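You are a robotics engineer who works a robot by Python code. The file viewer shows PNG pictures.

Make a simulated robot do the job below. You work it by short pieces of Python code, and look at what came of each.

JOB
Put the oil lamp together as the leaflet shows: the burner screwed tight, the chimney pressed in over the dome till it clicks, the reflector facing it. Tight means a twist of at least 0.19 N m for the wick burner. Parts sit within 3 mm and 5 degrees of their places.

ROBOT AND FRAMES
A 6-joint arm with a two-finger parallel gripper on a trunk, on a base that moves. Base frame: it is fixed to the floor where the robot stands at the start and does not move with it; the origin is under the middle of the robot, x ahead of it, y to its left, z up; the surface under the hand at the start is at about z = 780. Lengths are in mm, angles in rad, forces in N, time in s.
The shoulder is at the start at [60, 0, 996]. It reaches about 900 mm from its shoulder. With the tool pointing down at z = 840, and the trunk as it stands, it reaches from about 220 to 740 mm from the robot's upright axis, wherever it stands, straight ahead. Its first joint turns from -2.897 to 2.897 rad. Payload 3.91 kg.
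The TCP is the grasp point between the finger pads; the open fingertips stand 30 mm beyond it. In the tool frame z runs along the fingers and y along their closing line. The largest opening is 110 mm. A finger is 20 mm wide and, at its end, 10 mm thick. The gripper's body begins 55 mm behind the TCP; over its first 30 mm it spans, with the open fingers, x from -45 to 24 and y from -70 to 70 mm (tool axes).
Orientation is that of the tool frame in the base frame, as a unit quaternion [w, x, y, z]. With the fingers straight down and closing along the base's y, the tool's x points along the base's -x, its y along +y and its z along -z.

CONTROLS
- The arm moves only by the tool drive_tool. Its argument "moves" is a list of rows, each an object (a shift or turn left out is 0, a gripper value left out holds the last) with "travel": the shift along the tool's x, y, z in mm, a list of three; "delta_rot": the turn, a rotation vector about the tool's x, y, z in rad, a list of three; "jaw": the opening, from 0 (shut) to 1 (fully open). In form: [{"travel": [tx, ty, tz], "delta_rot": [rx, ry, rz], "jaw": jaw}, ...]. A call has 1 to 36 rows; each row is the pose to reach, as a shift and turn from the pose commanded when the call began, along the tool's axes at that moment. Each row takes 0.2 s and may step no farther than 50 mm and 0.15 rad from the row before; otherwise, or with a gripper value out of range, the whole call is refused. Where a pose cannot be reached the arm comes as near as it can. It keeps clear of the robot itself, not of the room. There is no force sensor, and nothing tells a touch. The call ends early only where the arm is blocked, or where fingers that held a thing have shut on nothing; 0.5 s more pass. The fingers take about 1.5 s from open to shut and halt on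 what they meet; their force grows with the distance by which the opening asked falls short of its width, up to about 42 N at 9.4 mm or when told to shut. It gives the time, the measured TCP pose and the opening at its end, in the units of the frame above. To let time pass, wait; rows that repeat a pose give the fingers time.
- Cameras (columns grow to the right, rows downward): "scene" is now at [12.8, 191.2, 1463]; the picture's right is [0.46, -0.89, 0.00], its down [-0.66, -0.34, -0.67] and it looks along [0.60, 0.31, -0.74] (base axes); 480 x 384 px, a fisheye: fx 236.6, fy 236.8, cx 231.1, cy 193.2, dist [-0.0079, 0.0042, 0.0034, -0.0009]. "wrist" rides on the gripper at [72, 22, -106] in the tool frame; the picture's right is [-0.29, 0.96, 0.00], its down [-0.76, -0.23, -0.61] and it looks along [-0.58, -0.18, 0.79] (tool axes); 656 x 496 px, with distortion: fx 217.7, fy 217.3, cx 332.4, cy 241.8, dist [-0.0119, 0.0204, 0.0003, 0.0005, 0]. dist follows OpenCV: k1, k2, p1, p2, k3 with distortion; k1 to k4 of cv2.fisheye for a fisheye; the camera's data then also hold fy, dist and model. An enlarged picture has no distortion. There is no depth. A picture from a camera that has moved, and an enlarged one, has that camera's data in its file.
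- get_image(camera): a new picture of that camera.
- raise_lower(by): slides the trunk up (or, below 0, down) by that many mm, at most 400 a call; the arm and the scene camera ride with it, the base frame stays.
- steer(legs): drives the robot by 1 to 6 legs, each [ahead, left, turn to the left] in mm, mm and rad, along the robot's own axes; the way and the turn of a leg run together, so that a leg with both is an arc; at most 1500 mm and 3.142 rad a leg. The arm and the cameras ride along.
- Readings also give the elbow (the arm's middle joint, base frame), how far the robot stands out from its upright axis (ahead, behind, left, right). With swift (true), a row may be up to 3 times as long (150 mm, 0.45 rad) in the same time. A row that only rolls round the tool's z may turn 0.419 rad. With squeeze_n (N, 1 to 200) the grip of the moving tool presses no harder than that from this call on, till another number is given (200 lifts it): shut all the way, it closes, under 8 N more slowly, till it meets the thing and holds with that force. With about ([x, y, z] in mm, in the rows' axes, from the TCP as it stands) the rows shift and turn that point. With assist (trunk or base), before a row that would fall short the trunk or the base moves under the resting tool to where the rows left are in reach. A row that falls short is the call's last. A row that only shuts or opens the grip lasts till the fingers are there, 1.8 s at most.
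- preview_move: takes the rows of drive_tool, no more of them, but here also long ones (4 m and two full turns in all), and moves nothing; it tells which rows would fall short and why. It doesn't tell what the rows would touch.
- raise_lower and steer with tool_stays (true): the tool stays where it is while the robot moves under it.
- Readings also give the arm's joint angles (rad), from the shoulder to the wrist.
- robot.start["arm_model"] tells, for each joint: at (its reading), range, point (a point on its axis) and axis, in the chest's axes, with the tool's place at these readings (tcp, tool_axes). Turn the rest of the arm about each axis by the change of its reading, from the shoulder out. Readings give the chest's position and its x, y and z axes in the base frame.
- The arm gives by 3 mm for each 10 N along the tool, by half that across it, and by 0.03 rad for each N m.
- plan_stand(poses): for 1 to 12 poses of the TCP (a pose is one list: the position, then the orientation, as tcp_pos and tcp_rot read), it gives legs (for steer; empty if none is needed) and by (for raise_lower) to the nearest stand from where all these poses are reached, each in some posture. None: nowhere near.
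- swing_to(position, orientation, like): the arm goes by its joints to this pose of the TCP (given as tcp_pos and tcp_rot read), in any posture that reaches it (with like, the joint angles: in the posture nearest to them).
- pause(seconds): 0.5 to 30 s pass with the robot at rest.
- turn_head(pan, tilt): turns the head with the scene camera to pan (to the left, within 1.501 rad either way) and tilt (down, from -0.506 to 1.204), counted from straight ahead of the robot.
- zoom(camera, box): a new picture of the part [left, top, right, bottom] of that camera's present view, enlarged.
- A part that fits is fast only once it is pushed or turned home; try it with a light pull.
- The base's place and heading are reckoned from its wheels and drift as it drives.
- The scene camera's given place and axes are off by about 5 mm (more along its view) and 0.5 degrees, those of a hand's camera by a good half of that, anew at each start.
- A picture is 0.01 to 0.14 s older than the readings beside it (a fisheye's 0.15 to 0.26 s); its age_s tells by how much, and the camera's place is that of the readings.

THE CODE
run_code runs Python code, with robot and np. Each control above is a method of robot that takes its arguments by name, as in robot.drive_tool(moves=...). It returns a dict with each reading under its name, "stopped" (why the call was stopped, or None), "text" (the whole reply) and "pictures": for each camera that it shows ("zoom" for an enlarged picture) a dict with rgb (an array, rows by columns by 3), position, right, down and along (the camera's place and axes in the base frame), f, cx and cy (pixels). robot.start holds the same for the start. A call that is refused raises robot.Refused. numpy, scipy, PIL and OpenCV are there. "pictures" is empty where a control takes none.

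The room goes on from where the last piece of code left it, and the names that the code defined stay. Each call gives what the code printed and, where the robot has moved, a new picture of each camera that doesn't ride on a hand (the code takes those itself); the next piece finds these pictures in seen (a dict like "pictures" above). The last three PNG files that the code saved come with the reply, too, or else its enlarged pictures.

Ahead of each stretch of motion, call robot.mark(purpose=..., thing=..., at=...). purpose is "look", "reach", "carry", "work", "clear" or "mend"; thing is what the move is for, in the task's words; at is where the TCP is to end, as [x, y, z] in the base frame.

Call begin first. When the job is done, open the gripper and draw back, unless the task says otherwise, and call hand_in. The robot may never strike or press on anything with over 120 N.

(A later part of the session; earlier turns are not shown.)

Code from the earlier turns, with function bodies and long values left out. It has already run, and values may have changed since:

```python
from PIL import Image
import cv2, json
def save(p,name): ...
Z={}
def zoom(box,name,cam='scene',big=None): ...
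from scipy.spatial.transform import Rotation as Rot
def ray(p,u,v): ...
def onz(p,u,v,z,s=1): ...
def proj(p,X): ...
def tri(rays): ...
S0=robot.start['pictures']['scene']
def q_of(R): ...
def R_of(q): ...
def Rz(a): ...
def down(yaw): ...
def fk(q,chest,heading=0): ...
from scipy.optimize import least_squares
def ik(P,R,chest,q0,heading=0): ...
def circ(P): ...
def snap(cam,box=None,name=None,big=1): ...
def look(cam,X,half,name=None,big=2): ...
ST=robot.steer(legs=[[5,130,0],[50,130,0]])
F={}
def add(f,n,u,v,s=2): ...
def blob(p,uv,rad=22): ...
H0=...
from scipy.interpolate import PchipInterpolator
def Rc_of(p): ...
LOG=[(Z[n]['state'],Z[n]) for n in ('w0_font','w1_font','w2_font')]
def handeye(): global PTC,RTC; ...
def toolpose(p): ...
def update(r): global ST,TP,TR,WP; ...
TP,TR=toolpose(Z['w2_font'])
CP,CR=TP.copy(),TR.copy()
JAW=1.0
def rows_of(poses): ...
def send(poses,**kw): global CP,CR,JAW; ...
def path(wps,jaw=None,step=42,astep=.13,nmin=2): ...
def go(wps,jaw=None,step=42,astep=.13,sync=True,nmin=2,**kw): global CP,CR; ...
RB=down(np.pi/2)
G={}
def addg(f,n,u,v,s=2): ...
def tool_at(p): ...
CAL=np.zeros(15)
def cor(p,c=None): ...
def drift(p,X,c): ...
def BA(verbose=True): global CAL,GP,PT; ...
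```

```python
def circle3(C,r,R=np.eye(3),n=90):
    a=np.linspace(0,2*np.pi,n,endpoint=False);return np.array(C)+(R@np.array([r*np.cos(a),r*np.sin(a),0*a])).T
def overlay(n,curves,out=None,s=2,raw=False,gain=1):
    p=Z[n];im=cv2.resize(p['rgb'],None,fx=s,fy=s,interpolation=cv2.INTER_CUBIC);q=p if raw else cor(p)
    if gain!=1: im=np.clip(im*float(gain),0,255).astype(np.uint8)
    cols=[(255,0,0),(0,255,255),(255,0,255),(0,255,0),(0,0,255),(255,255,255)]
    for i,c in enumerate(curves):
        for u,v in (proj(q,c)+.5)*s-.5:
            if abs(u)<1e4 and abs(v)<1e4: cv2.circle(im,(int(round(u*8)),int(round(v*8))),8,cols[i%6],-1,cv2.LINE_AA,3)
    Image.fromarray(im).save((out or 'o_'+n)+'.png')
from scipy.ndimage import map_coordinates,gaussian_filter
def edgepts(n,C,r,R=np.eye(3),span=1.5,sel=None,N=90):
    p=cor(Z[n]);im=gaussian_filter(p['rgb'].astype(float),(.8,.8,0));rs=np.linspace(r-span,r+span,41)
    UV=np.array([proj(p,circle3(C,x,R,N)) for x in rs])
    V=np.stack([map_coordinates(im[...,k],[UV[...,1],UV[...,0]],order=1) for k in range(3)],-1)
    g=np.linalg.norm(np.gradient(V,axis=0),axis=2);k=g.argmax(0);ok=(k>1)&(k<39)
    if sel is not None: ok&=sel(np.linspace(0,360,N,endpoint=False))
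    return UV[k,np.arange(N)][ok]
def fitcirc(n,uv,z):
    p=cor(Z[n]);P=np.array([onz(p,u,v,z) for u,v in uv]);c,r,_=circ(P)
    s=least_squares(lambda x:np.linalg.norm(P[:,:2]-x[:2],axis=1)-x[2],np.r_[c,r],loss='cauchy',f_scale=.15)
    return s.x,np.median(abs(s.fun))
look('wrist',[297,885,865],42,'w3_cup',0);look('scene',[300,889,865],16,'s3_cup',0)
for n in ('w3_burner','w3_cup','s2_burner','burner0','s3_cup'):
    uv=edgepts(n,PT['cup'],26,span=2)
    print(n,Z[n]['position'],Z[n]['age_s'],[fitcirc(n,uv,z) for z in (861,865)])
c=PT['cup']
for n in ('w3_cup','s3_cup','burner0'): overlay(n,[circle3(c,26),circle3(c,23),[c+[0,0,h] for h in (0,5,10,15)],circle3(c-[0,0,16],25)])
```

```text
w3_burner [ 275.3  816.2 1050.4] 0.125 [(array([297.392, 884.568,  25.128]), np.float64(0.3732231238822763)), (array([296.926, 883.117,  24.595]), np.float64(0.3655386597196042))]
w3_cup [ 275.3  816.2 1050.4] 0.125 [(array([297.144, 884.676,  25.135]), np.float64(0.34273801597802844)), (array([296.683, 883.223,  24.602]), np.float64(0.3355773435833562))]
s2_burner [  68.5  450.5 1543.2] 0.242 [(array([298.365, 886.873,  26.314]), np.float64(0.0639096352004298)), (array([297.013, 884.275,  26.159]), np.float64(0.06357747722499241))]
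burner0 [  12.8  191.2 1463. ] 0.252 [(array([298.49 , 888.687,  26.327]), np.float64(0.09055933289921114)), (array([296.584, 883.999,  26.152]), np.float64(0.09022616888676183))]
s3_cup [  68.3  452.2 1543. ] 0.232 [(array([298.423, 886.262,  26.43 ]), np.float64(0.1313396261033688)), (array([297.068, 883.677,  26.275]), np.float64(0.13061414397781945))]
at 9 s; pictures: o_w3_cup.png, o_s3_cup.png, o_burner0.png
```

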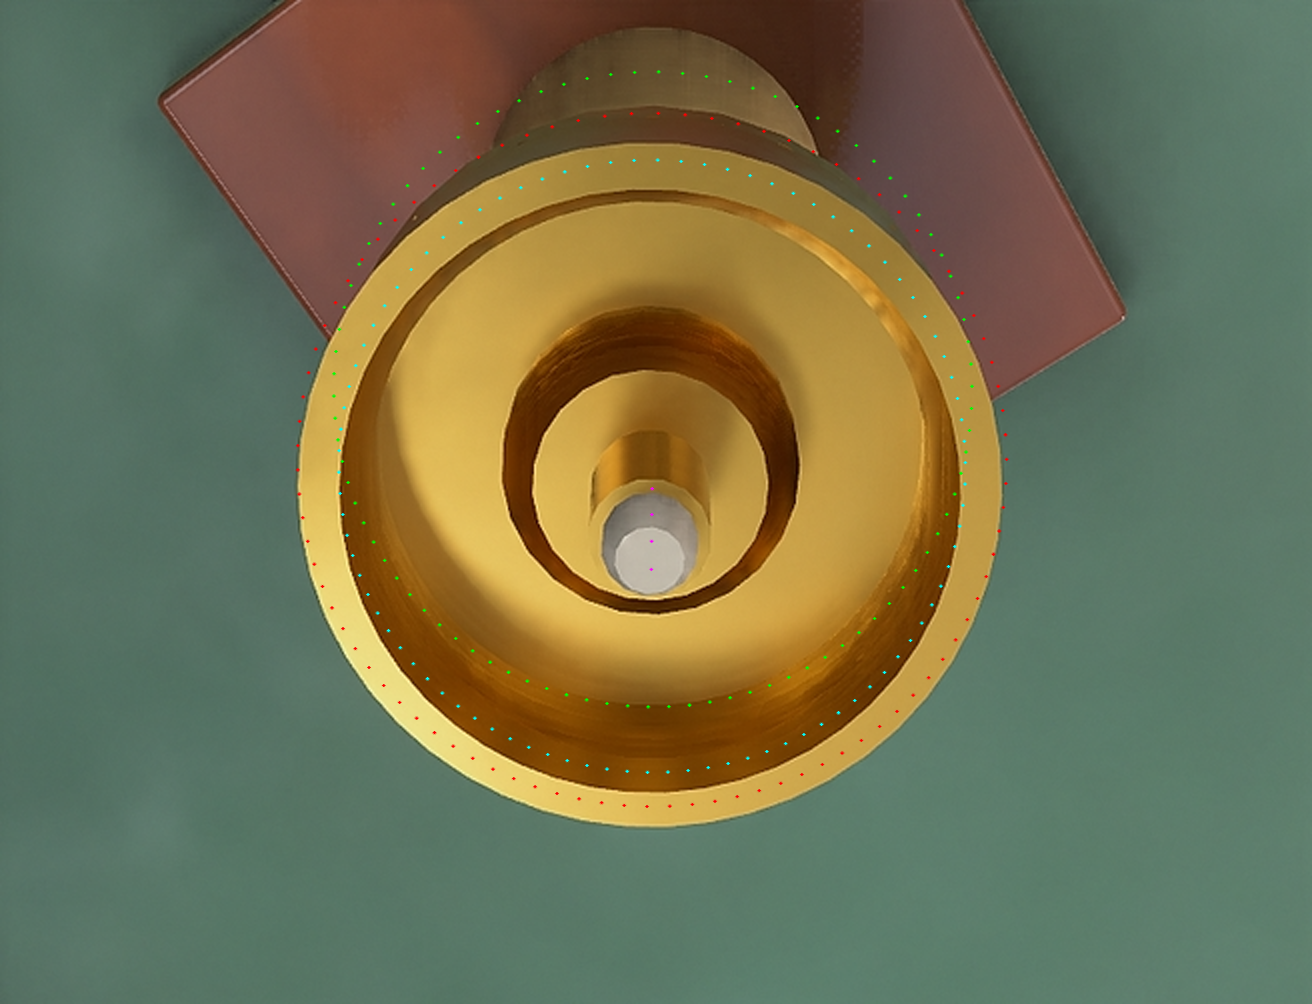

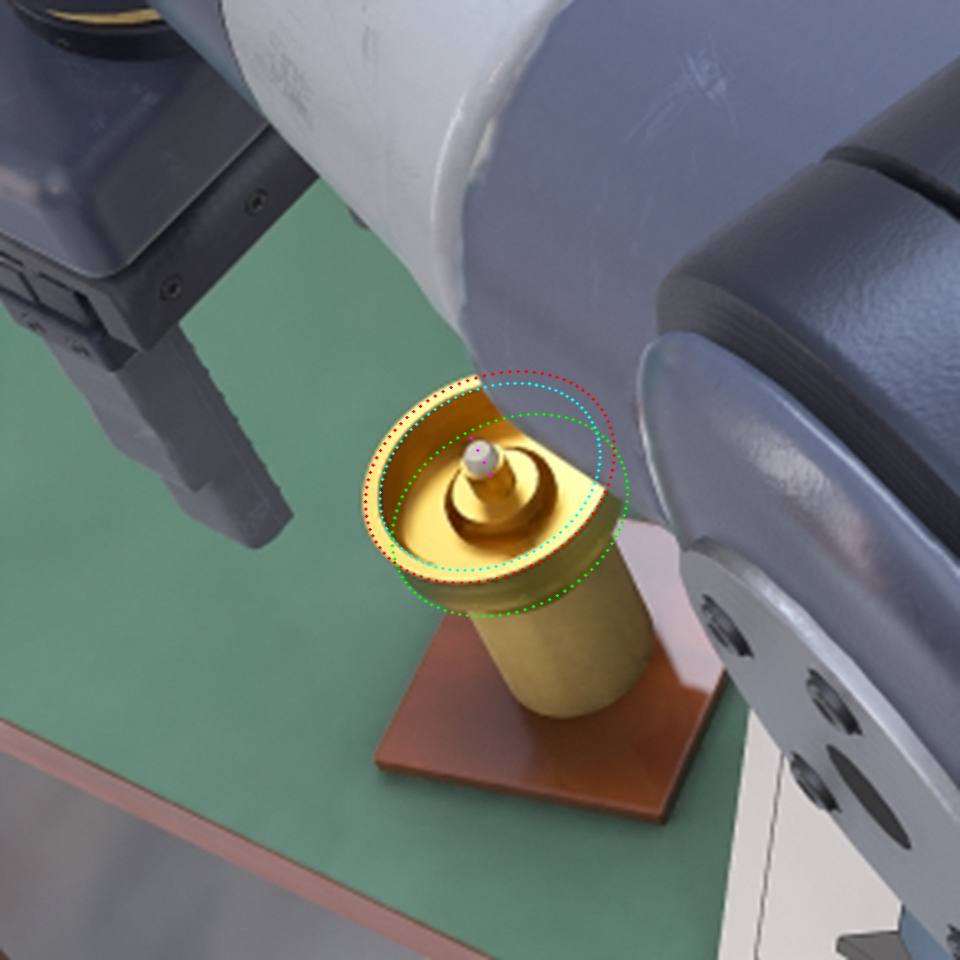

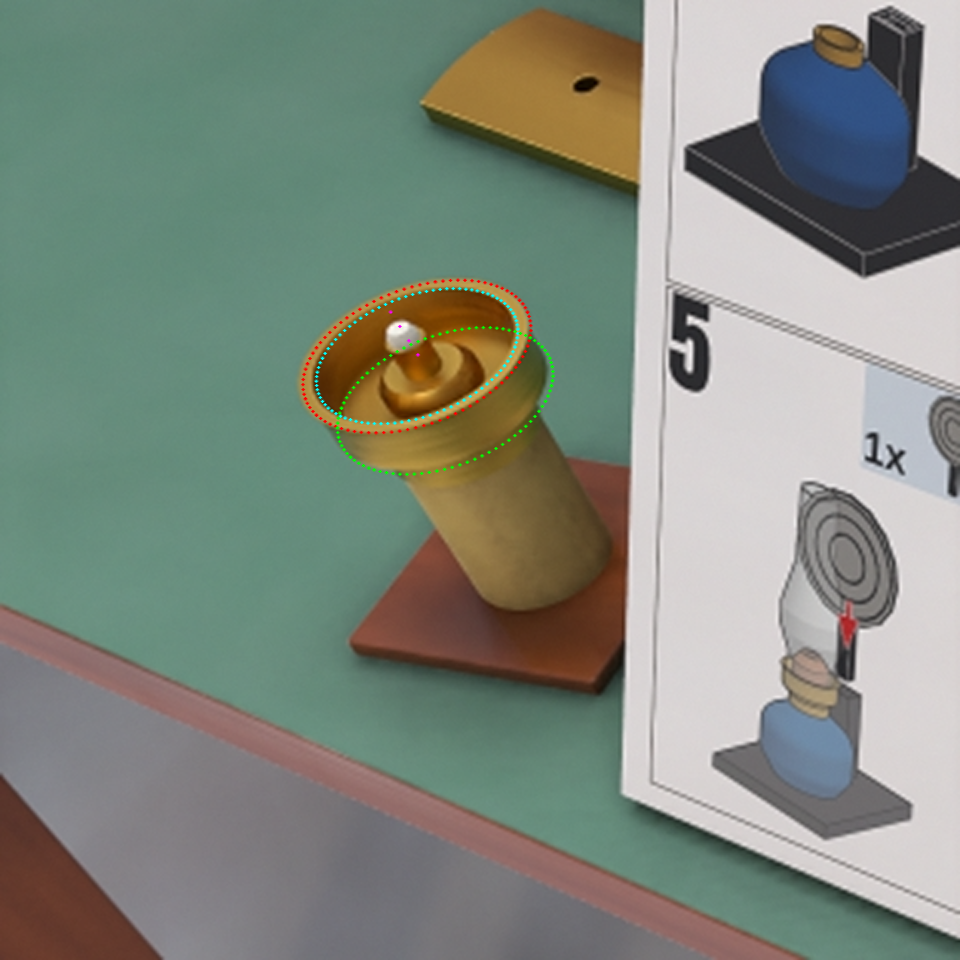

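```python
def addcirc(f,n,C,r,span=1.5,sel=None):
    C=np.array(C,float)
    for sp in (span,span*.6):
        x,e=fitcirc(n,edgepts(n,C,r,span=sp,sel=sel),C[2]);C[:2]=x[:2];r=x[2]
    if f: add(f,n,*proj(cor(Z[n]),C)[0],s=1)
    print(f,n,C,round(r,2),round(e,3));return C,r
for n in ('w3_burner','w3_cup'): addcirc('cup',n,[297.4,885,865],25.8)
for n in ('s2_burner','burner0','s3_cup'): addcirc('cup',n,[297,884,865],26.2)
look('scene',[775,375,830],22,'s3_font',0)
for n in ('font0','s0_font','s1_font','s2_font','s3_font','w2_font'): addcirc('neck',n,PT['neck'],13.7,1.2)
BA()
for n in ('w3_cup','s2_burner'): addcirc(None,n,PT['cup'],26.2)
```

```text
cup w3_burner [297.52  884.822 865.   ] 25.94 0.035
cup w3_cup [297.503 884.839 865.   ] 25.94 0.013
cup s2_burner [297.018 884.341 865.   ] 26.17 0.064
cup burner0 [296.587 884.06  865.   ] 26.17 0.105
cup s3_cup [297.012 883.694 865.   ] 26.26 0.126
neck font0 [757.808 369.65  860.03 ] 13.86 0.113
neck s0_font [757.844 369.718 860.03 ] 13.87 0.128
neck s1_font [757.726 368.794 860.03 ] 13.02 0.222
neck s2_font [757.418 369.383 860.03 ] 13.85 0.146
neck s3_font [757.561 368.147 860.03 ] 13.84 0.164
neck w2_font [757.691 369.127 860.03 ] 13.86 0.068
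cal [ 4.215  3.2   -0.077 -2.007 -0.618  0.315 -0.086 -0.563  1.088  2.769
  0.905 -0.876  0.09   0.47   0.251] 
sd [0.718 0.871 0.783 1.198 1.053 0.774 0.218 0.509 0.974 1.188 1.276 0.767
 0.493 0.626 0.541] 
grip [ 23.326  45.938  25.179 -64.291   9.696  29.866   0.902]
neck [757.735 368.658 859.923] [1.485 0.71  1.93 ]
bFL [692.787 425.864 778.539] [1.288 0.641 2.015]
bFR [697.279 307.052 778.919] [1.31  0.826 1.999]
sBL [830.644 382.563 857.442] [1.86  0.764 2.065]
sBR [831.96  360.89  857.056] [1.862 0.796 2.058]
sFR [811.106 360.077 856.357] [1.794 0.78  2.057]
sFL [809.842 381.852 856.788] [1.762 0.745 2.035]
cup [297.69  885.421 863.348] [0.248 0.709 1.77 ]
hFL [254.133 910.514 778.82 ] [0.456 1.16  2.055]
hFR [274.109 843.228 778.876] [0.418 0.968 2.028]
h1 [363.364 308.36  793.438] [0.609 0.591 1.97 ]
h2 [365.375 221.228 792.948] [0.67  0.749 1.945]
h3 [702.38  210.135 789.946] [1.36  0.99  2.006]
h4 [710.044 103.283 789.982] [1.834 1.251 2.348]
dome [519.389 400.976 807.117] [1.268 0.836 2.276]
h5 [559.746 510.388 791.501] [0.981 0.521 2.203]
wick [297.846 885.698 871.232] [0.281 0.758 1.795]
hFLt [254.839 909.812 783.072] [0.226 0.743 1.859]
lfL [252.12  809.076 783.569] [0.298 0.559 1.692]
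rms 1.036968188459812 [(('h3', 'w0_slat2'), [0.2, 4.3]), (('h3', 's1_slat2'), [1.1, -2.5]), (('h3', 'w1_slat2'), [0.1, -2.6]), (('h4', 'w0_slat2'), [0.6, 3.4]), (('h4', 'w1_slat2'), [0.1, -3.5]), (('dome', 'w0_dome'), [0.1, 3.6]), (('dome', 'w1_dome'), [-0.3, -5.9])]
None w3_cup [297.705 885.424 863.348] 26.19 0.035
None s2_burner [297.587 885.622 863.348] 26.24 0.074
at 9 s; pictures: 119_zoom.png
```

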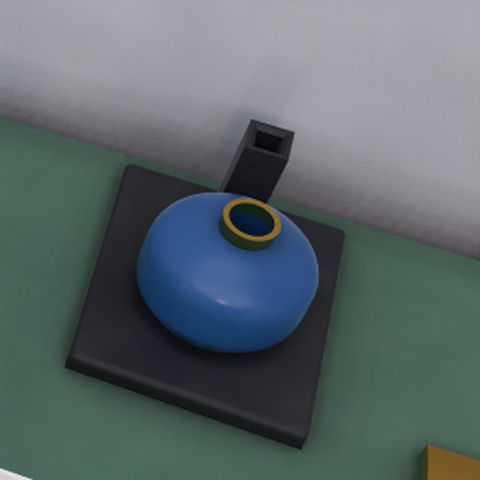

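```python
snap('scene',[290,90,410,210],'s3_wall',0)
S3=snap('scene')
robot.mark(purpose='reach',thing='wick burner',at=[297.7,885.4,875])
go([([297.7,885.4,905],RB),([297.7,885.4,875],RB)],jaw=0.62,step=30)
look('wrist',PT['cup'],70,'w4_cup',2)
addcirc('cup','w4_cup',PT['cup'],26.2)
print('cup in tool',TR.T@(PT['cup']-TP))
Z['S0']=dict(S0,cam='scene',state=Z['s0_font']['state'])
def wallmap(p,d,ys,zs):
    Y,ZZ=np.meshgrid(ys,zs);X=d-0.058*(Y-370);uv=proj(cor(p),np.c_[X.ravel(),Y.ravel(),ZZ.ravel()])
    g=p['rgb'].astype(float).mean(2);m=map_coordinates(g,[uv[:,1],uv[:,0]],order=1).reshape(Y.shape)
    return gaussian_filter(m,1.5)-gaussian_filter(m,7)
ys=np.arange(420,1300,4.);zs=np.arange(930,1400,4.)
print([(d,round(np.corrcoef(wallmap(Z['S0'],d,ys,zs)[10:-10,10:-10].ravel(),wallmap(S3,d,ys,zs)[10:-10,10:-10].ravel())[0,1].item(),2)) for d in range(830,1050,10)])
print([onz(cor(Z['w2_font']),*uv,780,2) for uv in [(120,808),(1310,489)]])
```

```text
t 10.3 stopped None tcp [297.525 885.682 875.236] err [-0.175  0.282  0.236] rot err [-0.0044, -0.001, -0.0] grip 67.6 q [-1.288, 1.271, 0.0, 0.611, -0.002, 1.262, -0.281] chest [55.1, 261.5, 1076.9]
cup w4_cup [297.591 884.583 863.348] 26.14 0.037
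cup in tool [ 0.208 -0.153 11.89 ]
[(830, 0.69), (840, 0.72), (850, 0.75), (860, 0.77), (870, 0.78), (880, 0.77), (890, 0.75), (900, 0.72), (910, 0.69), (920, 0.64), (930, 0.59), (940, 0.54), (950, 0.48), (960, 0.43), (970, 0.37), (980, 0.32), (990, 0.27), (1000, 0.23), (1010, 0.2), (1020, 0.16), (1030, 0.12), (1040, 0.08)]
[array([868.402, 214.441, 780.   ]), array([851.218, 515.539, 780.   ])]
at 10 s; pictures: scene, w4_cup.png
```

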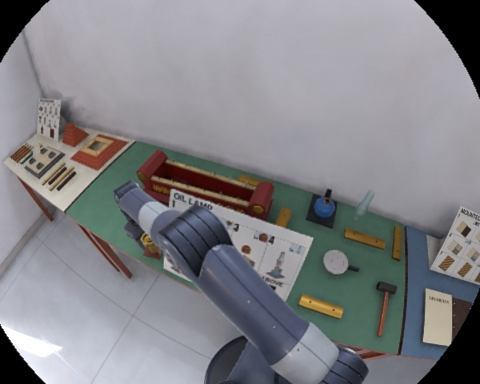

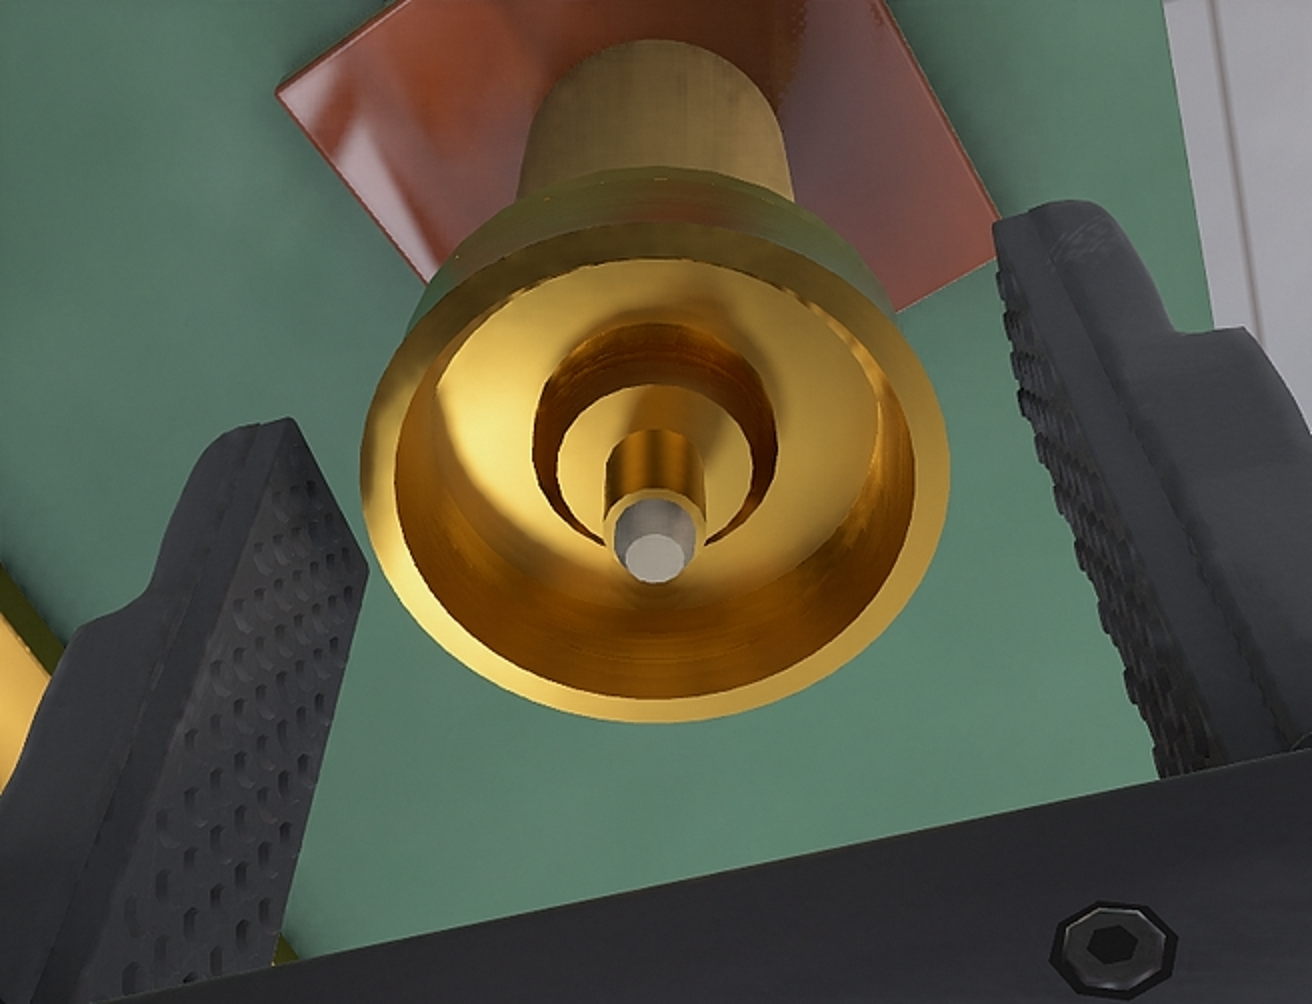

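```python
addg('t+-','w4_cup',290,417);addg('t--','w4_cup',368,568);addg('t++','w4_cup',993,221);add('wick','w4_cup',654,557);add('hFLt','w4_cup',1001,218)
add('hBRt','w4_cup',277,95)
send([(CP,CR,0.0)],squeeze_n=15)
look('wrist',PT['cup'],70,'w5_cup',0)
C,_=addcirc(None,'w5_cup',PT['cup'],26.2);print('cup in tool',TR.T@(C-TP))
robot.mark(purpose='carry',thing='wick burner',at=[757.7,368.7,990])
go([([297.7,885.4,975],RB)],step=25)
look('wrist',TP+TR@[0,0,30],80,'w6_cup',2);look('scene',TP+TR@[0,0,80],42,'s6_cup',2)
C,_=addcirc(None,'w6_cup',TP+TR@[0,0,11.9],26.2);print('cup in tool',TR.T@(C-TP))
```

```text
t 11.9 stopped None tcp [297.798 884.546 875.731] err [ 0.098 -0.854  0.731] rot err [0.0018, -0.0028, 0.0002] grip 51.1 q [-1.288, 1.265, 0.0, 0.62, -0.002, 1.253, -0.281] chest [55.0, 261.4, 1077.0]
None w5_cup [297.956 884.268 863.348] 26.24 0.038
cup in tool [ 0.301 -0.123 12.383]
t 13.8 stopped None tcp [296.767 885.213 976.363] err [-0.933 -0.187  1.363] rot err [-0.0007, -0.0034, 0.0016] grip 51.1 q [-1.29, 1.148, 0.0, 0.546, -0.002, 1.443, -0.281] chest [55.1, 261.5, 1076.9]
None w6_cup [296.858 884.602 964.463] 26.13 0.044
cup in tool [ 0.603 -0.049 11.901]
at 14 s; pictures: scene, w6_cup.png, s6_cup.png
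```

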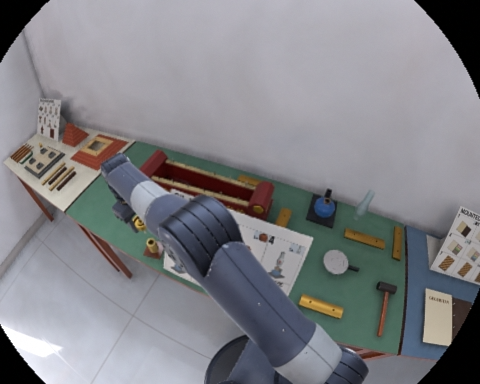

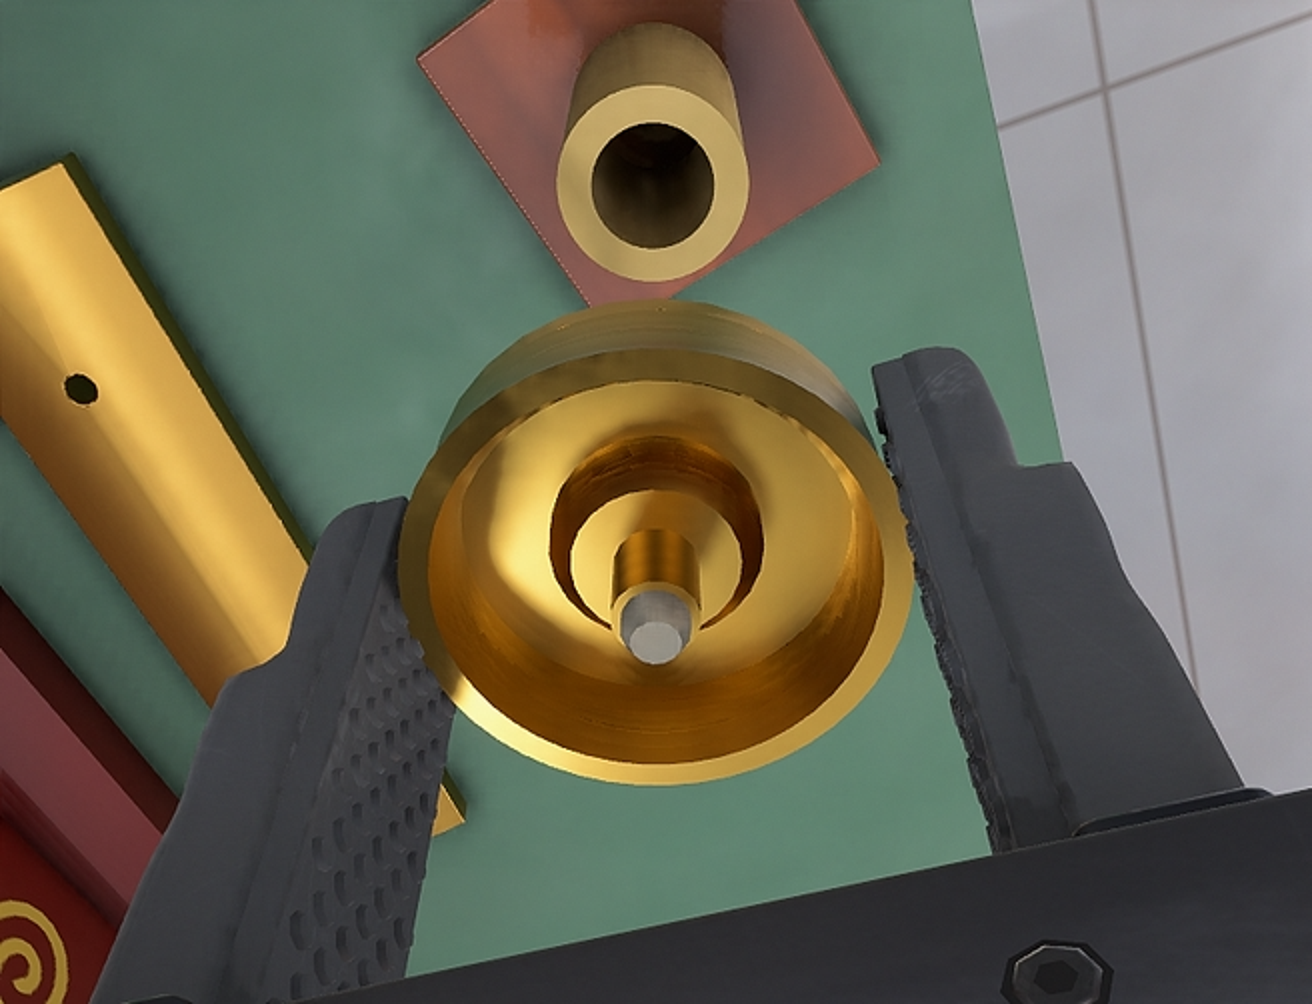

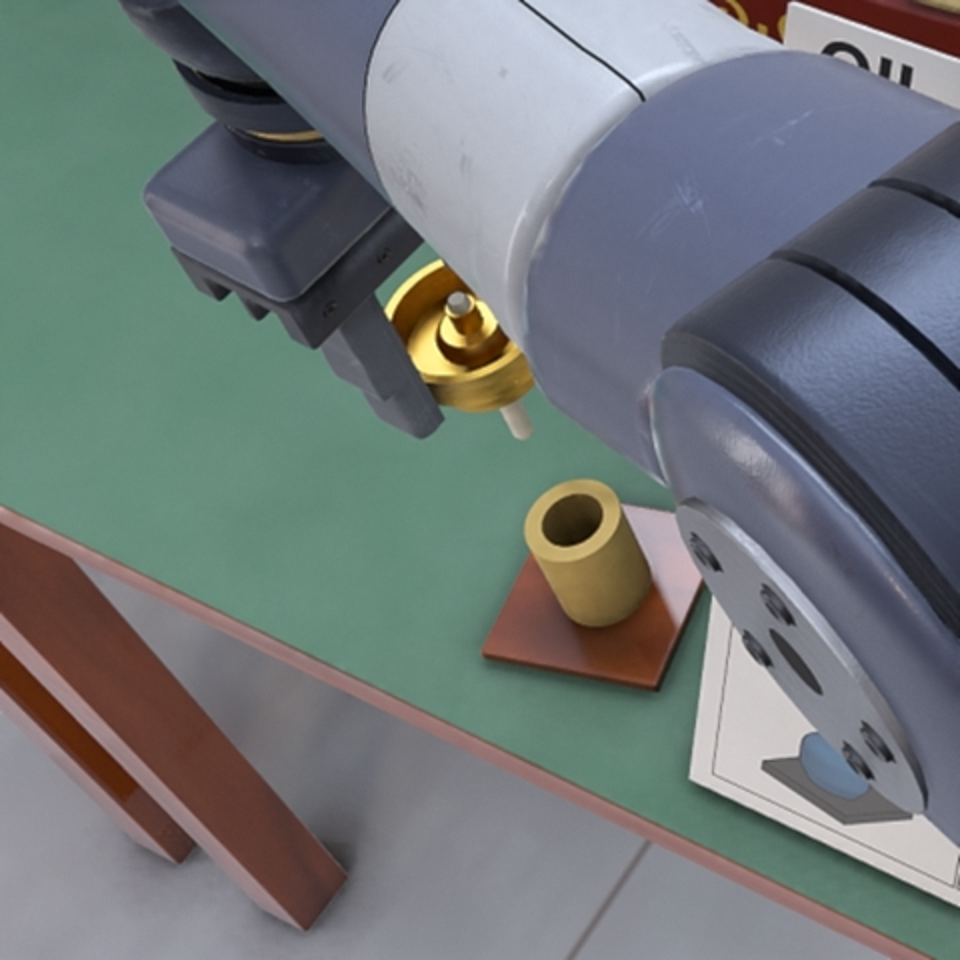

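```python
add('hFLt','w6_cup',879,162);add('hBRt','w6_cup',418,62);addg('+o','s6_cup',329,308);addg('+i','s6_cup',383,256)
def online(n,u,v,P,d,s=2):
    o,e=ray(cor(Z[n]),(u+.5)/s-.5,(v+.5)/s-.5);t=np.linalg.lstsq(np.c_[d,-e],o-P,rcond=None)[0]
    return t[0],(o+e*t[1])-(P+np.array(d)*t[0])
print('wick tip along tool',online('s6_cup',522,432,TP,TR[:,2]))
print('holder top below rim',online('s6_cup',572,520,PT['cup'],[0,0,-1]),online('w6_cup',653,186,PT['cup'],[0,0,-1]))
YAW0=2.35
CP,CR=TP.copy(),TR.copy()
ps=path([([296,865,1080],RB),([345,720,1185],down(1.7)),([570,465,1180],down(2.0)),([745,372,1060],down(YAW0)),([757.7,368.7,985],down(YAW0))])
print(len(ps),robot.preview_move(moves=rows_of(ps))['text'])
```

```text
wick tip along tool (np.float64(80.80783898718133), array([-0.606,  0.312, -0.002]))
holder top below rim (np.float64(29.259926675917733), array([ 0.069, -0.036,  0.   ])) (np.float64(36.63423722050215), array([ 0.235, -0.074,  0.   ]))
25 every row is in reach
at 14 s; pictures: scene
```

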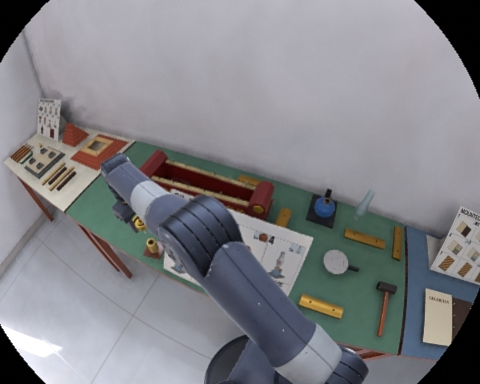

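```python
send(ps)
look('wrist',PT['neck']+[15,0,0],55,'w7_font',2);look('scene',[758,369,915],30,'s7_font',2)
addcirc('neck','w7_font',PT['neck'],13.86,1.4);addcirc('neck','s7_font',PT['neck'],13.86,1.4)
look('wrist',TP+TR@[0,0,12],70,'w7_cup',0)
C,_=addcirc(None,'w7_cup',TP+TR@[0,0,11.9],26.2);print('cup in tool',TR.T@(C-TP))
```

```text
t 19.6 stopped None tcp [759.244 367.488 983.343] err [ 1.544 -1.212 -1.657] rot err [0.0041, 0.0037, -0.0019] grip 51.1 q [-0.164, 1.15, 0.0, 0.524, 0.005, 1.47, -2.183] chest [56.3, 260.1, 1076.1]
neck w7_font [757.298 369.848 859.923] 14.05 0.031
neck s7_font [757.237 367.942 859.923] 13.87 0.16
None w7_cup [759.564 367.167 971.443] 26.19 0.042
cup in tool [ 0.518  0.    11.897]
at 20 s; pictures: scene, w7_font.png, s7_font.png
```

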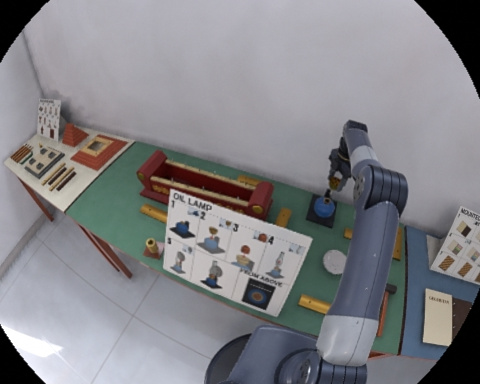

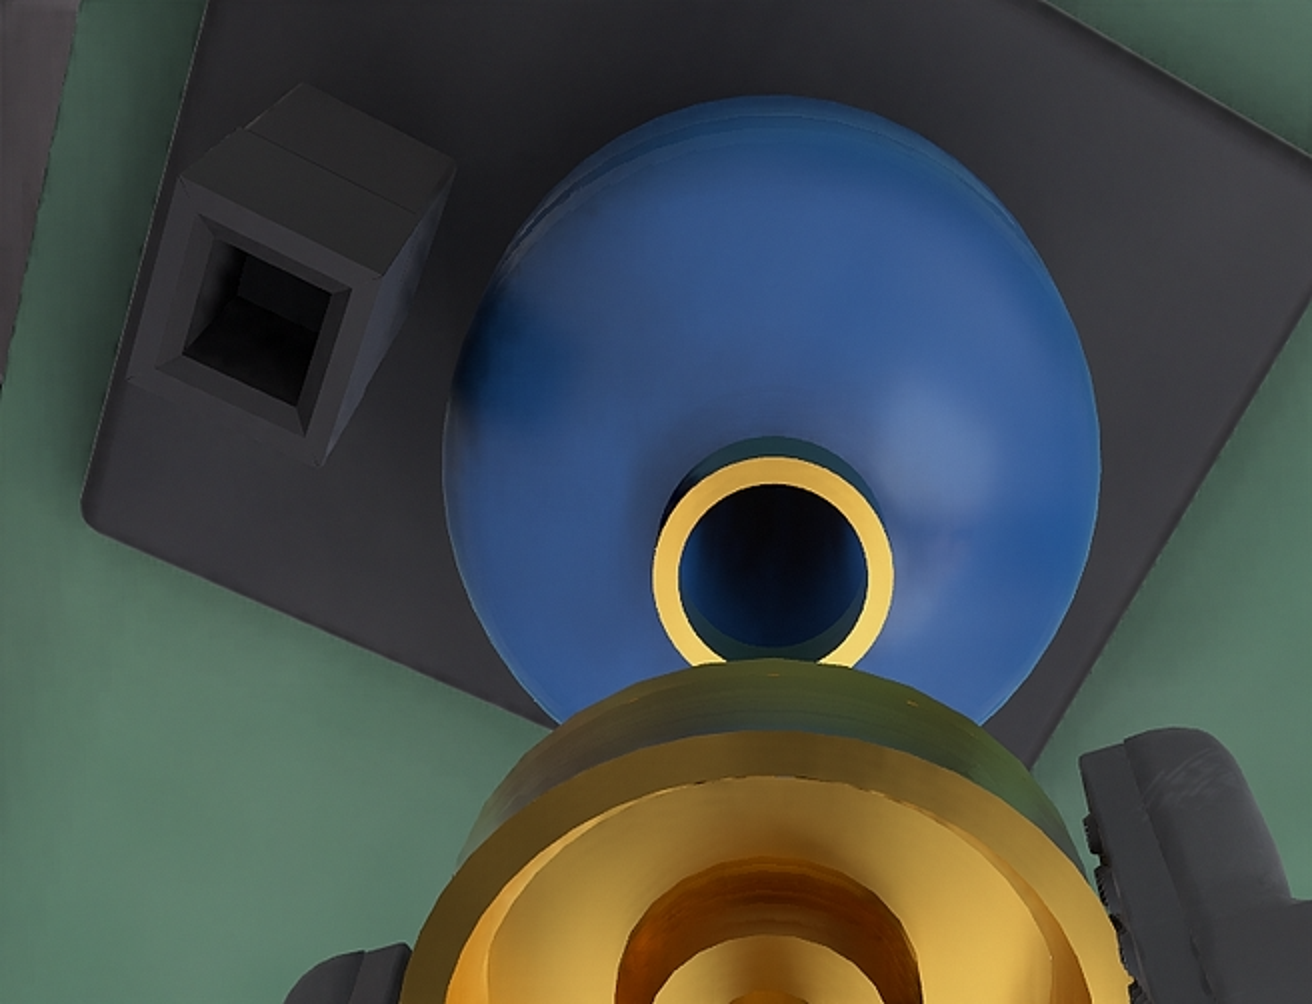

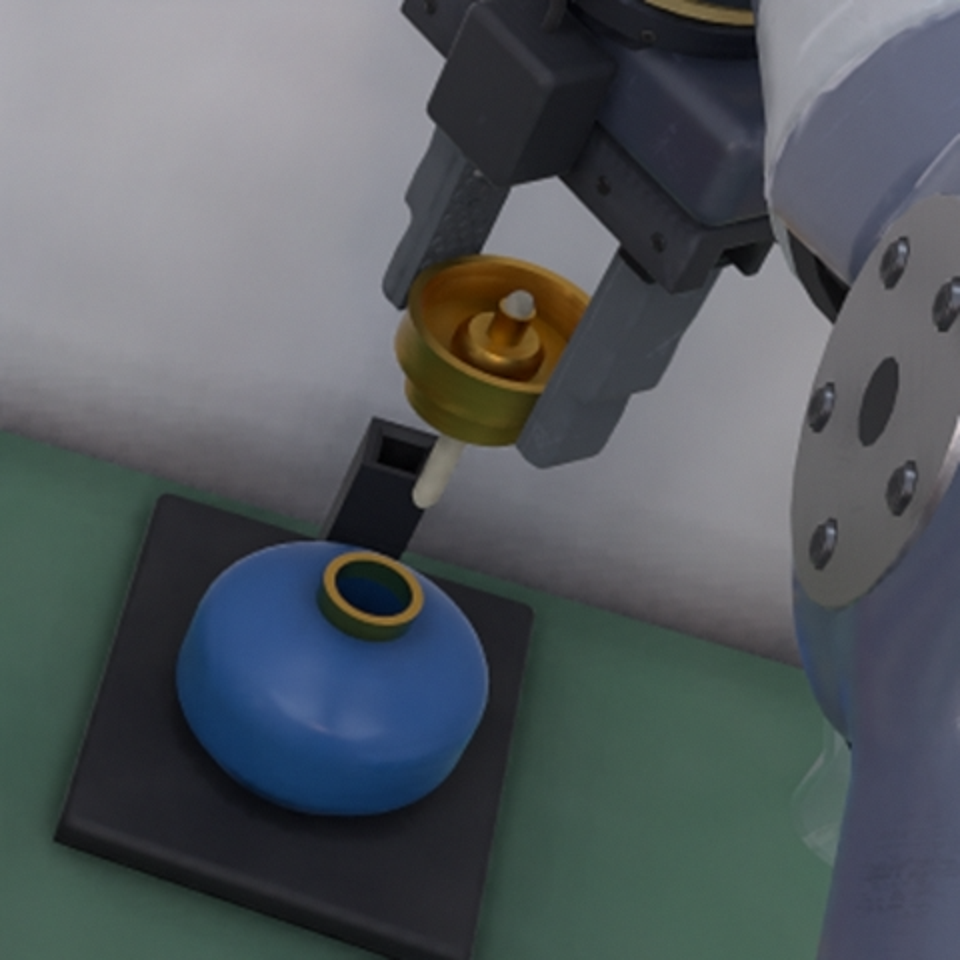

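```python
for f,uv in dict(sBR=(182,176),sFR=(381,277),sFL=(319,466),sBL=(127,377)).items(): add(f,'w7_font',*uv)
add('bFL','s7_font',54,839);add('sBL','s7_font',373,417)
addg('+o','s7_font',657,241);addg('+i','s7_font',603,185)
from scipy.sparse import lil_matrix
def pin(P,R,p,X):
    c=(X-P)@R
    if p.get('model'): 
        q=dict(p);q['position']=P;q['right'],q['down'],q['along']=R.T;return proj(q,X)[0]
    return np.array([c[0]/c[2]*p['f']+p['cx'],c[1]/c[2]*p['f']+p['cy']])
def E(v): return cv2.Rodrigues(np.array(v,float)/1000)[0]
def BA(verbose=True):
    global CAL,PT,GP,NS
    handeye()
    fs=[f for f in F if len(F[f])>1]
    names=sorted({n for f in fs for n in F[f]}|{n for f in G for n in G[f]});ts=sorted({Z[n]['state']['t'] for n in names})
    o=22+3*len(fs)
    X0=np.concatenate([CAL,GP]+[tri([ray(cor(Z[n]),*uv) for n,uv in F[f].items()])[0] for f in fs]+[np.zeros(9*len(ts))])
    TT={n:tool_at(Z[n]) for n in names};R0={n:Rc_of(Z[n]) for n in names}
    def res(x,lab=False):
        c=x[:15];g=x[15:22];out=[];L=[];C={};T={};ns=x[o:].reshape(-1,9)
        for n in names:
            p=Z[n];k=0 if p['cam']=='scene' else 6;e=ns[ts.index(p['state']['t'])]
            P=p['position']+R0[n]@c[k:k+3];R=R0[n]@E(c[k+3:k+6]);tp,tr=TT[n];D=E(e[6:9])
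            if k: P=tp+e[3:6]+D@(P-tp);R=D@R
            C[n]=(P+e[:3],R);T[n]=(tp+e[:3]+e[3:6],D@tr)
        for i,f in enumerate(fs):
            X=x[22+3*i:25+3*i];Xd=E([0,0,c[14]])@X+[c[12],c[13],0]
            for n,uv in F[f].items(): out+=list((pin(*C[n],Z[n],Xd if Z[n]['state']['t']<2 else X)-uv)/.7);L.append((f,n))
        for f in G:
            for n,uv in G[f].items():
                sg=lambda ch:1 if ch=='+' else -1
                if f[0]=='t': Y=[sg(f[1])*g[4],sg(f[2])*(Z[n]['state']['grip_width']/2+g[6]),g[5]];w=2.5
                else: Y=[g[0],sg(f[0])*(g[1] if f[1]=='o' else g[2]),g[3]];w=.8
                P,R=T[n];out+=list((pin(*C[n],Z[n],P+R@Y)-uv)/w);L.append((f,n))
        if lab: return L,np.reshape(out,(-1,2))
        out+=list(c/np.array([4,4,7,7,7,7,2.5,2.5,4,4,4,4,4,4,6]))+[(g[4]-10)/1,(g[5]-30)/.7,g[6]/.5]
        zs=[x[24+3*fs.index(f)] for f in ('bFL','bFR','hFL','hFR')]
        out+=list((np.array(zs)-np.mean(zs))/.7)+list((ns/[.7,.7,.4,.4,.4,.4,1.5,1.5,1.5]).ravel())
        return np.array(out)
    s=least_squares(res,X0,loss='soft_l1',f_scale=2.0,max_nfev=25)
    CAL=s.x[:15];GP=s.x[15:22];PT={f:s.x[22+3*i:25+3*i] for i,f in enumerate(fs)};NS=dict(zip(ts,s.x[o:].reshape(-1,9)))
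    sd=np.sqrt(np.diag(np.linalg.inv(s.jac.T@s.jac)))
    print('cal',CAL,'\nsd',sd[:15],'\ngrip',GP,'PTC',PTC)
    if verbose:
        for i,f in enumerate(fs): print(f,PT[f],sd[22+3*i:25+3*i])
        for t in ts: print(t,NS[t])
    L,r=res(s.x,True);print('rms',np.sqrt((r**2).mean()),[(l,np.round(e,1).tolist()) for l,e in zip(L,r) if np.linalg.norm(e)>2.5])
for f in('+o','+i'): print(f,(proj(cor(Z['s7_font']),[TP+TR@[sx*GP[0],sy*GP[1 if f[1]=='o' else 2],GP[3]] for sx in(1,-1) for sy in (1,-1)])+.5)*2-.5)
del G['+o']['s7_font'],G['+i']['s7_font']
BA()
for n in ('w7_font','s7_font','w2_font'): addcirc(None,n,PT['neck'],13.9,1.2)
print('wick tip',online('s7_font',425,497,TP,TR[:,2]))
```

```text
+o [[824.773 192.24 ]
 [586.429 -38.559]
 [658.635 231.442]
 [429.967  -5.135]]
+i [[767.611 136.888]
 [637.111  10.518]
 [603.753 174.661]
 [478.553  45.131]]
cal [ 3.947  4.795 -0.123  0.489 -0.913 -2.009 -0.137 -1.063  1.331  0.648
  2.902 -0.962 -0.886  0.658  0.31 ] 
sd [0.824 1.01  0.907 1.332 1.065 0.788 0.19  0.521 0.949 1.487 1.079 1.063
 0.8   0.788 0.542] 
grip [ 23.319  46.008  25.236 -64.306   9.704  29.839   0.992] PTC [  72.719   21.691 -105.684]
neck [757.481 369.152 861.812] [0.623 0.586 1.209]
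bFL [693.095 425.939 779.931] [0.879 0.591 1.418]
bFR [697.648 307.306 780.364] [0.886 0.652 1.416]
sBL [830.361 382.957 859.336] [0.685 0.64  1.339]
sBR [831.06  361.163 859.385] [0.691 0.639 1.375]
sFR [809.345 360.509 859.549] [0.657 0.623 1.319]
sFL [808.509 382.171 859.563] [0.656 0.623 1.302]
cup [297.318 884.914 863.107] [0.466 0.732 1.397]
hFL [253.638 908.738 779.809] [0.609 1.057 1.497]
hFR [273.731 841.693 779.806] [0.57  0.919 1.471]
h1 [363.78  308.095 795.149] [0.628 0.588 1.4  ]
h2 [365.909 221.238 794.82 ] [0.672 0.622 1.418]
h3 [702.193 210.802 792.466] [0.911 0.698 1.454]
h4 [709.46  104.443 793.373] [1.351 0.822 1.798]
dome [521.424 401.654 806.48 ] [0.879 0.713 1.677]
h5 [559.61  510.059 792.908] [0.789 0.686 1.66 ]
wick [297.419 885.127 871.344] [0.475 0.77  1.417]
hFLt [254.617 908.536 782.846] [0.493 0.813 1.528]
hBRt [340.419 861.987 782.632] [1.105 0.936 3.735]
lfL [252.147 808.361 783.228] [0.524 0.687 1.4  ]
0.0 [-0.23  -0.13  -0.413  0.208  0.22   0.091 -0.372 -2.73  -0.281]
1.5 [ 0.258  0.109  0.116 -0.294 -0.033 -0.207 -0.323  2.74   0.661]
4.0 [-0.284 -0.782  0.195 -0.003 -0.036 -0.003 -0.23   0.024 -0.178]
8.8 [-0.036 -0.08  -0.122 -0.084 -0.288 -0.086 -3.261 -0.728  1.021]
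10.3 [-0.119  0.013  0.24  -0.039  0.004  0.24   2.473  1.638 -0.942]
13.8 [ 0.2    0.682 -0.046  0.156  0.277  0.036  0.511  0.048 -0.434]
19.6 [ 0.209  0.158 -0.001  0.059 -0.093 -0.039 -0.199 -0.148  0.337]
rms 1.2617898500818867 [(('neck', 's1_font'), [-2.1, 1.6]), (('hFLt', 'w3_burner'), [-1.1, -2.7]), (('hFLt', 'w4_cup'), [3.8, 16.2])]
None w7_font [757.214 369.184 861.812] 13.92 0.026
None s7_font [757.077 369.033 861.812] 13.85 0.145
None w2_font [757.48  370.02  861.812] 13.83 0.071
wick tip (np.float64(82.8518501746596), array([-0.081, -0.698, -0.003]))
at 20 s; pictures: none, as the robot has not moved
```

```python
del F['hFLt']['w4_cup']
NK=np.array([757.2,369.2,861.8])
def burner_curves(P,R,z0=11.9): return [circle3(P+R@[0.5,0,z0],26.2,R),circle3(P+R@[0.5,0,z0+15],24.3,R),circle3(P+R@[0.5,0,z0+28.5],17.5,R),circle3(NK,13.9),circle3(NK-[0,0,8],13.9)]
overlay('s7_font',burner_curves(TP,TR))
R0=down(YAW0)
tgt=NK+[0,0,45]-R0@[0.4,0,0]
robot.mark(purpose='carry',thing='wick burner',at=tgt.tolist())
go([(tgt,R0)],step=20)
look('scene',[758,369,875],20,'s8_font',2)
overlay('s8_font',burner_curves(TP,TR))
look('wrist',TP+TR@[0,0,30],90,'w8_cup',2)
```

```text
t 21.2 stopped None tcp [756.05  370.859 904.716] err [-0.869  1.375 -2.084] rot err [-0.0055, 0.0018, -0.0016] grip 51.1 q [-0.173, 1.227, 0.0, 0.609, -0.003, 1.307, -2.175] chest [56.3, 260.1, 1076.1]
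at 21 s; pictures: scene, s8_font.png, o_s8_font.png, w8_cup.png
```

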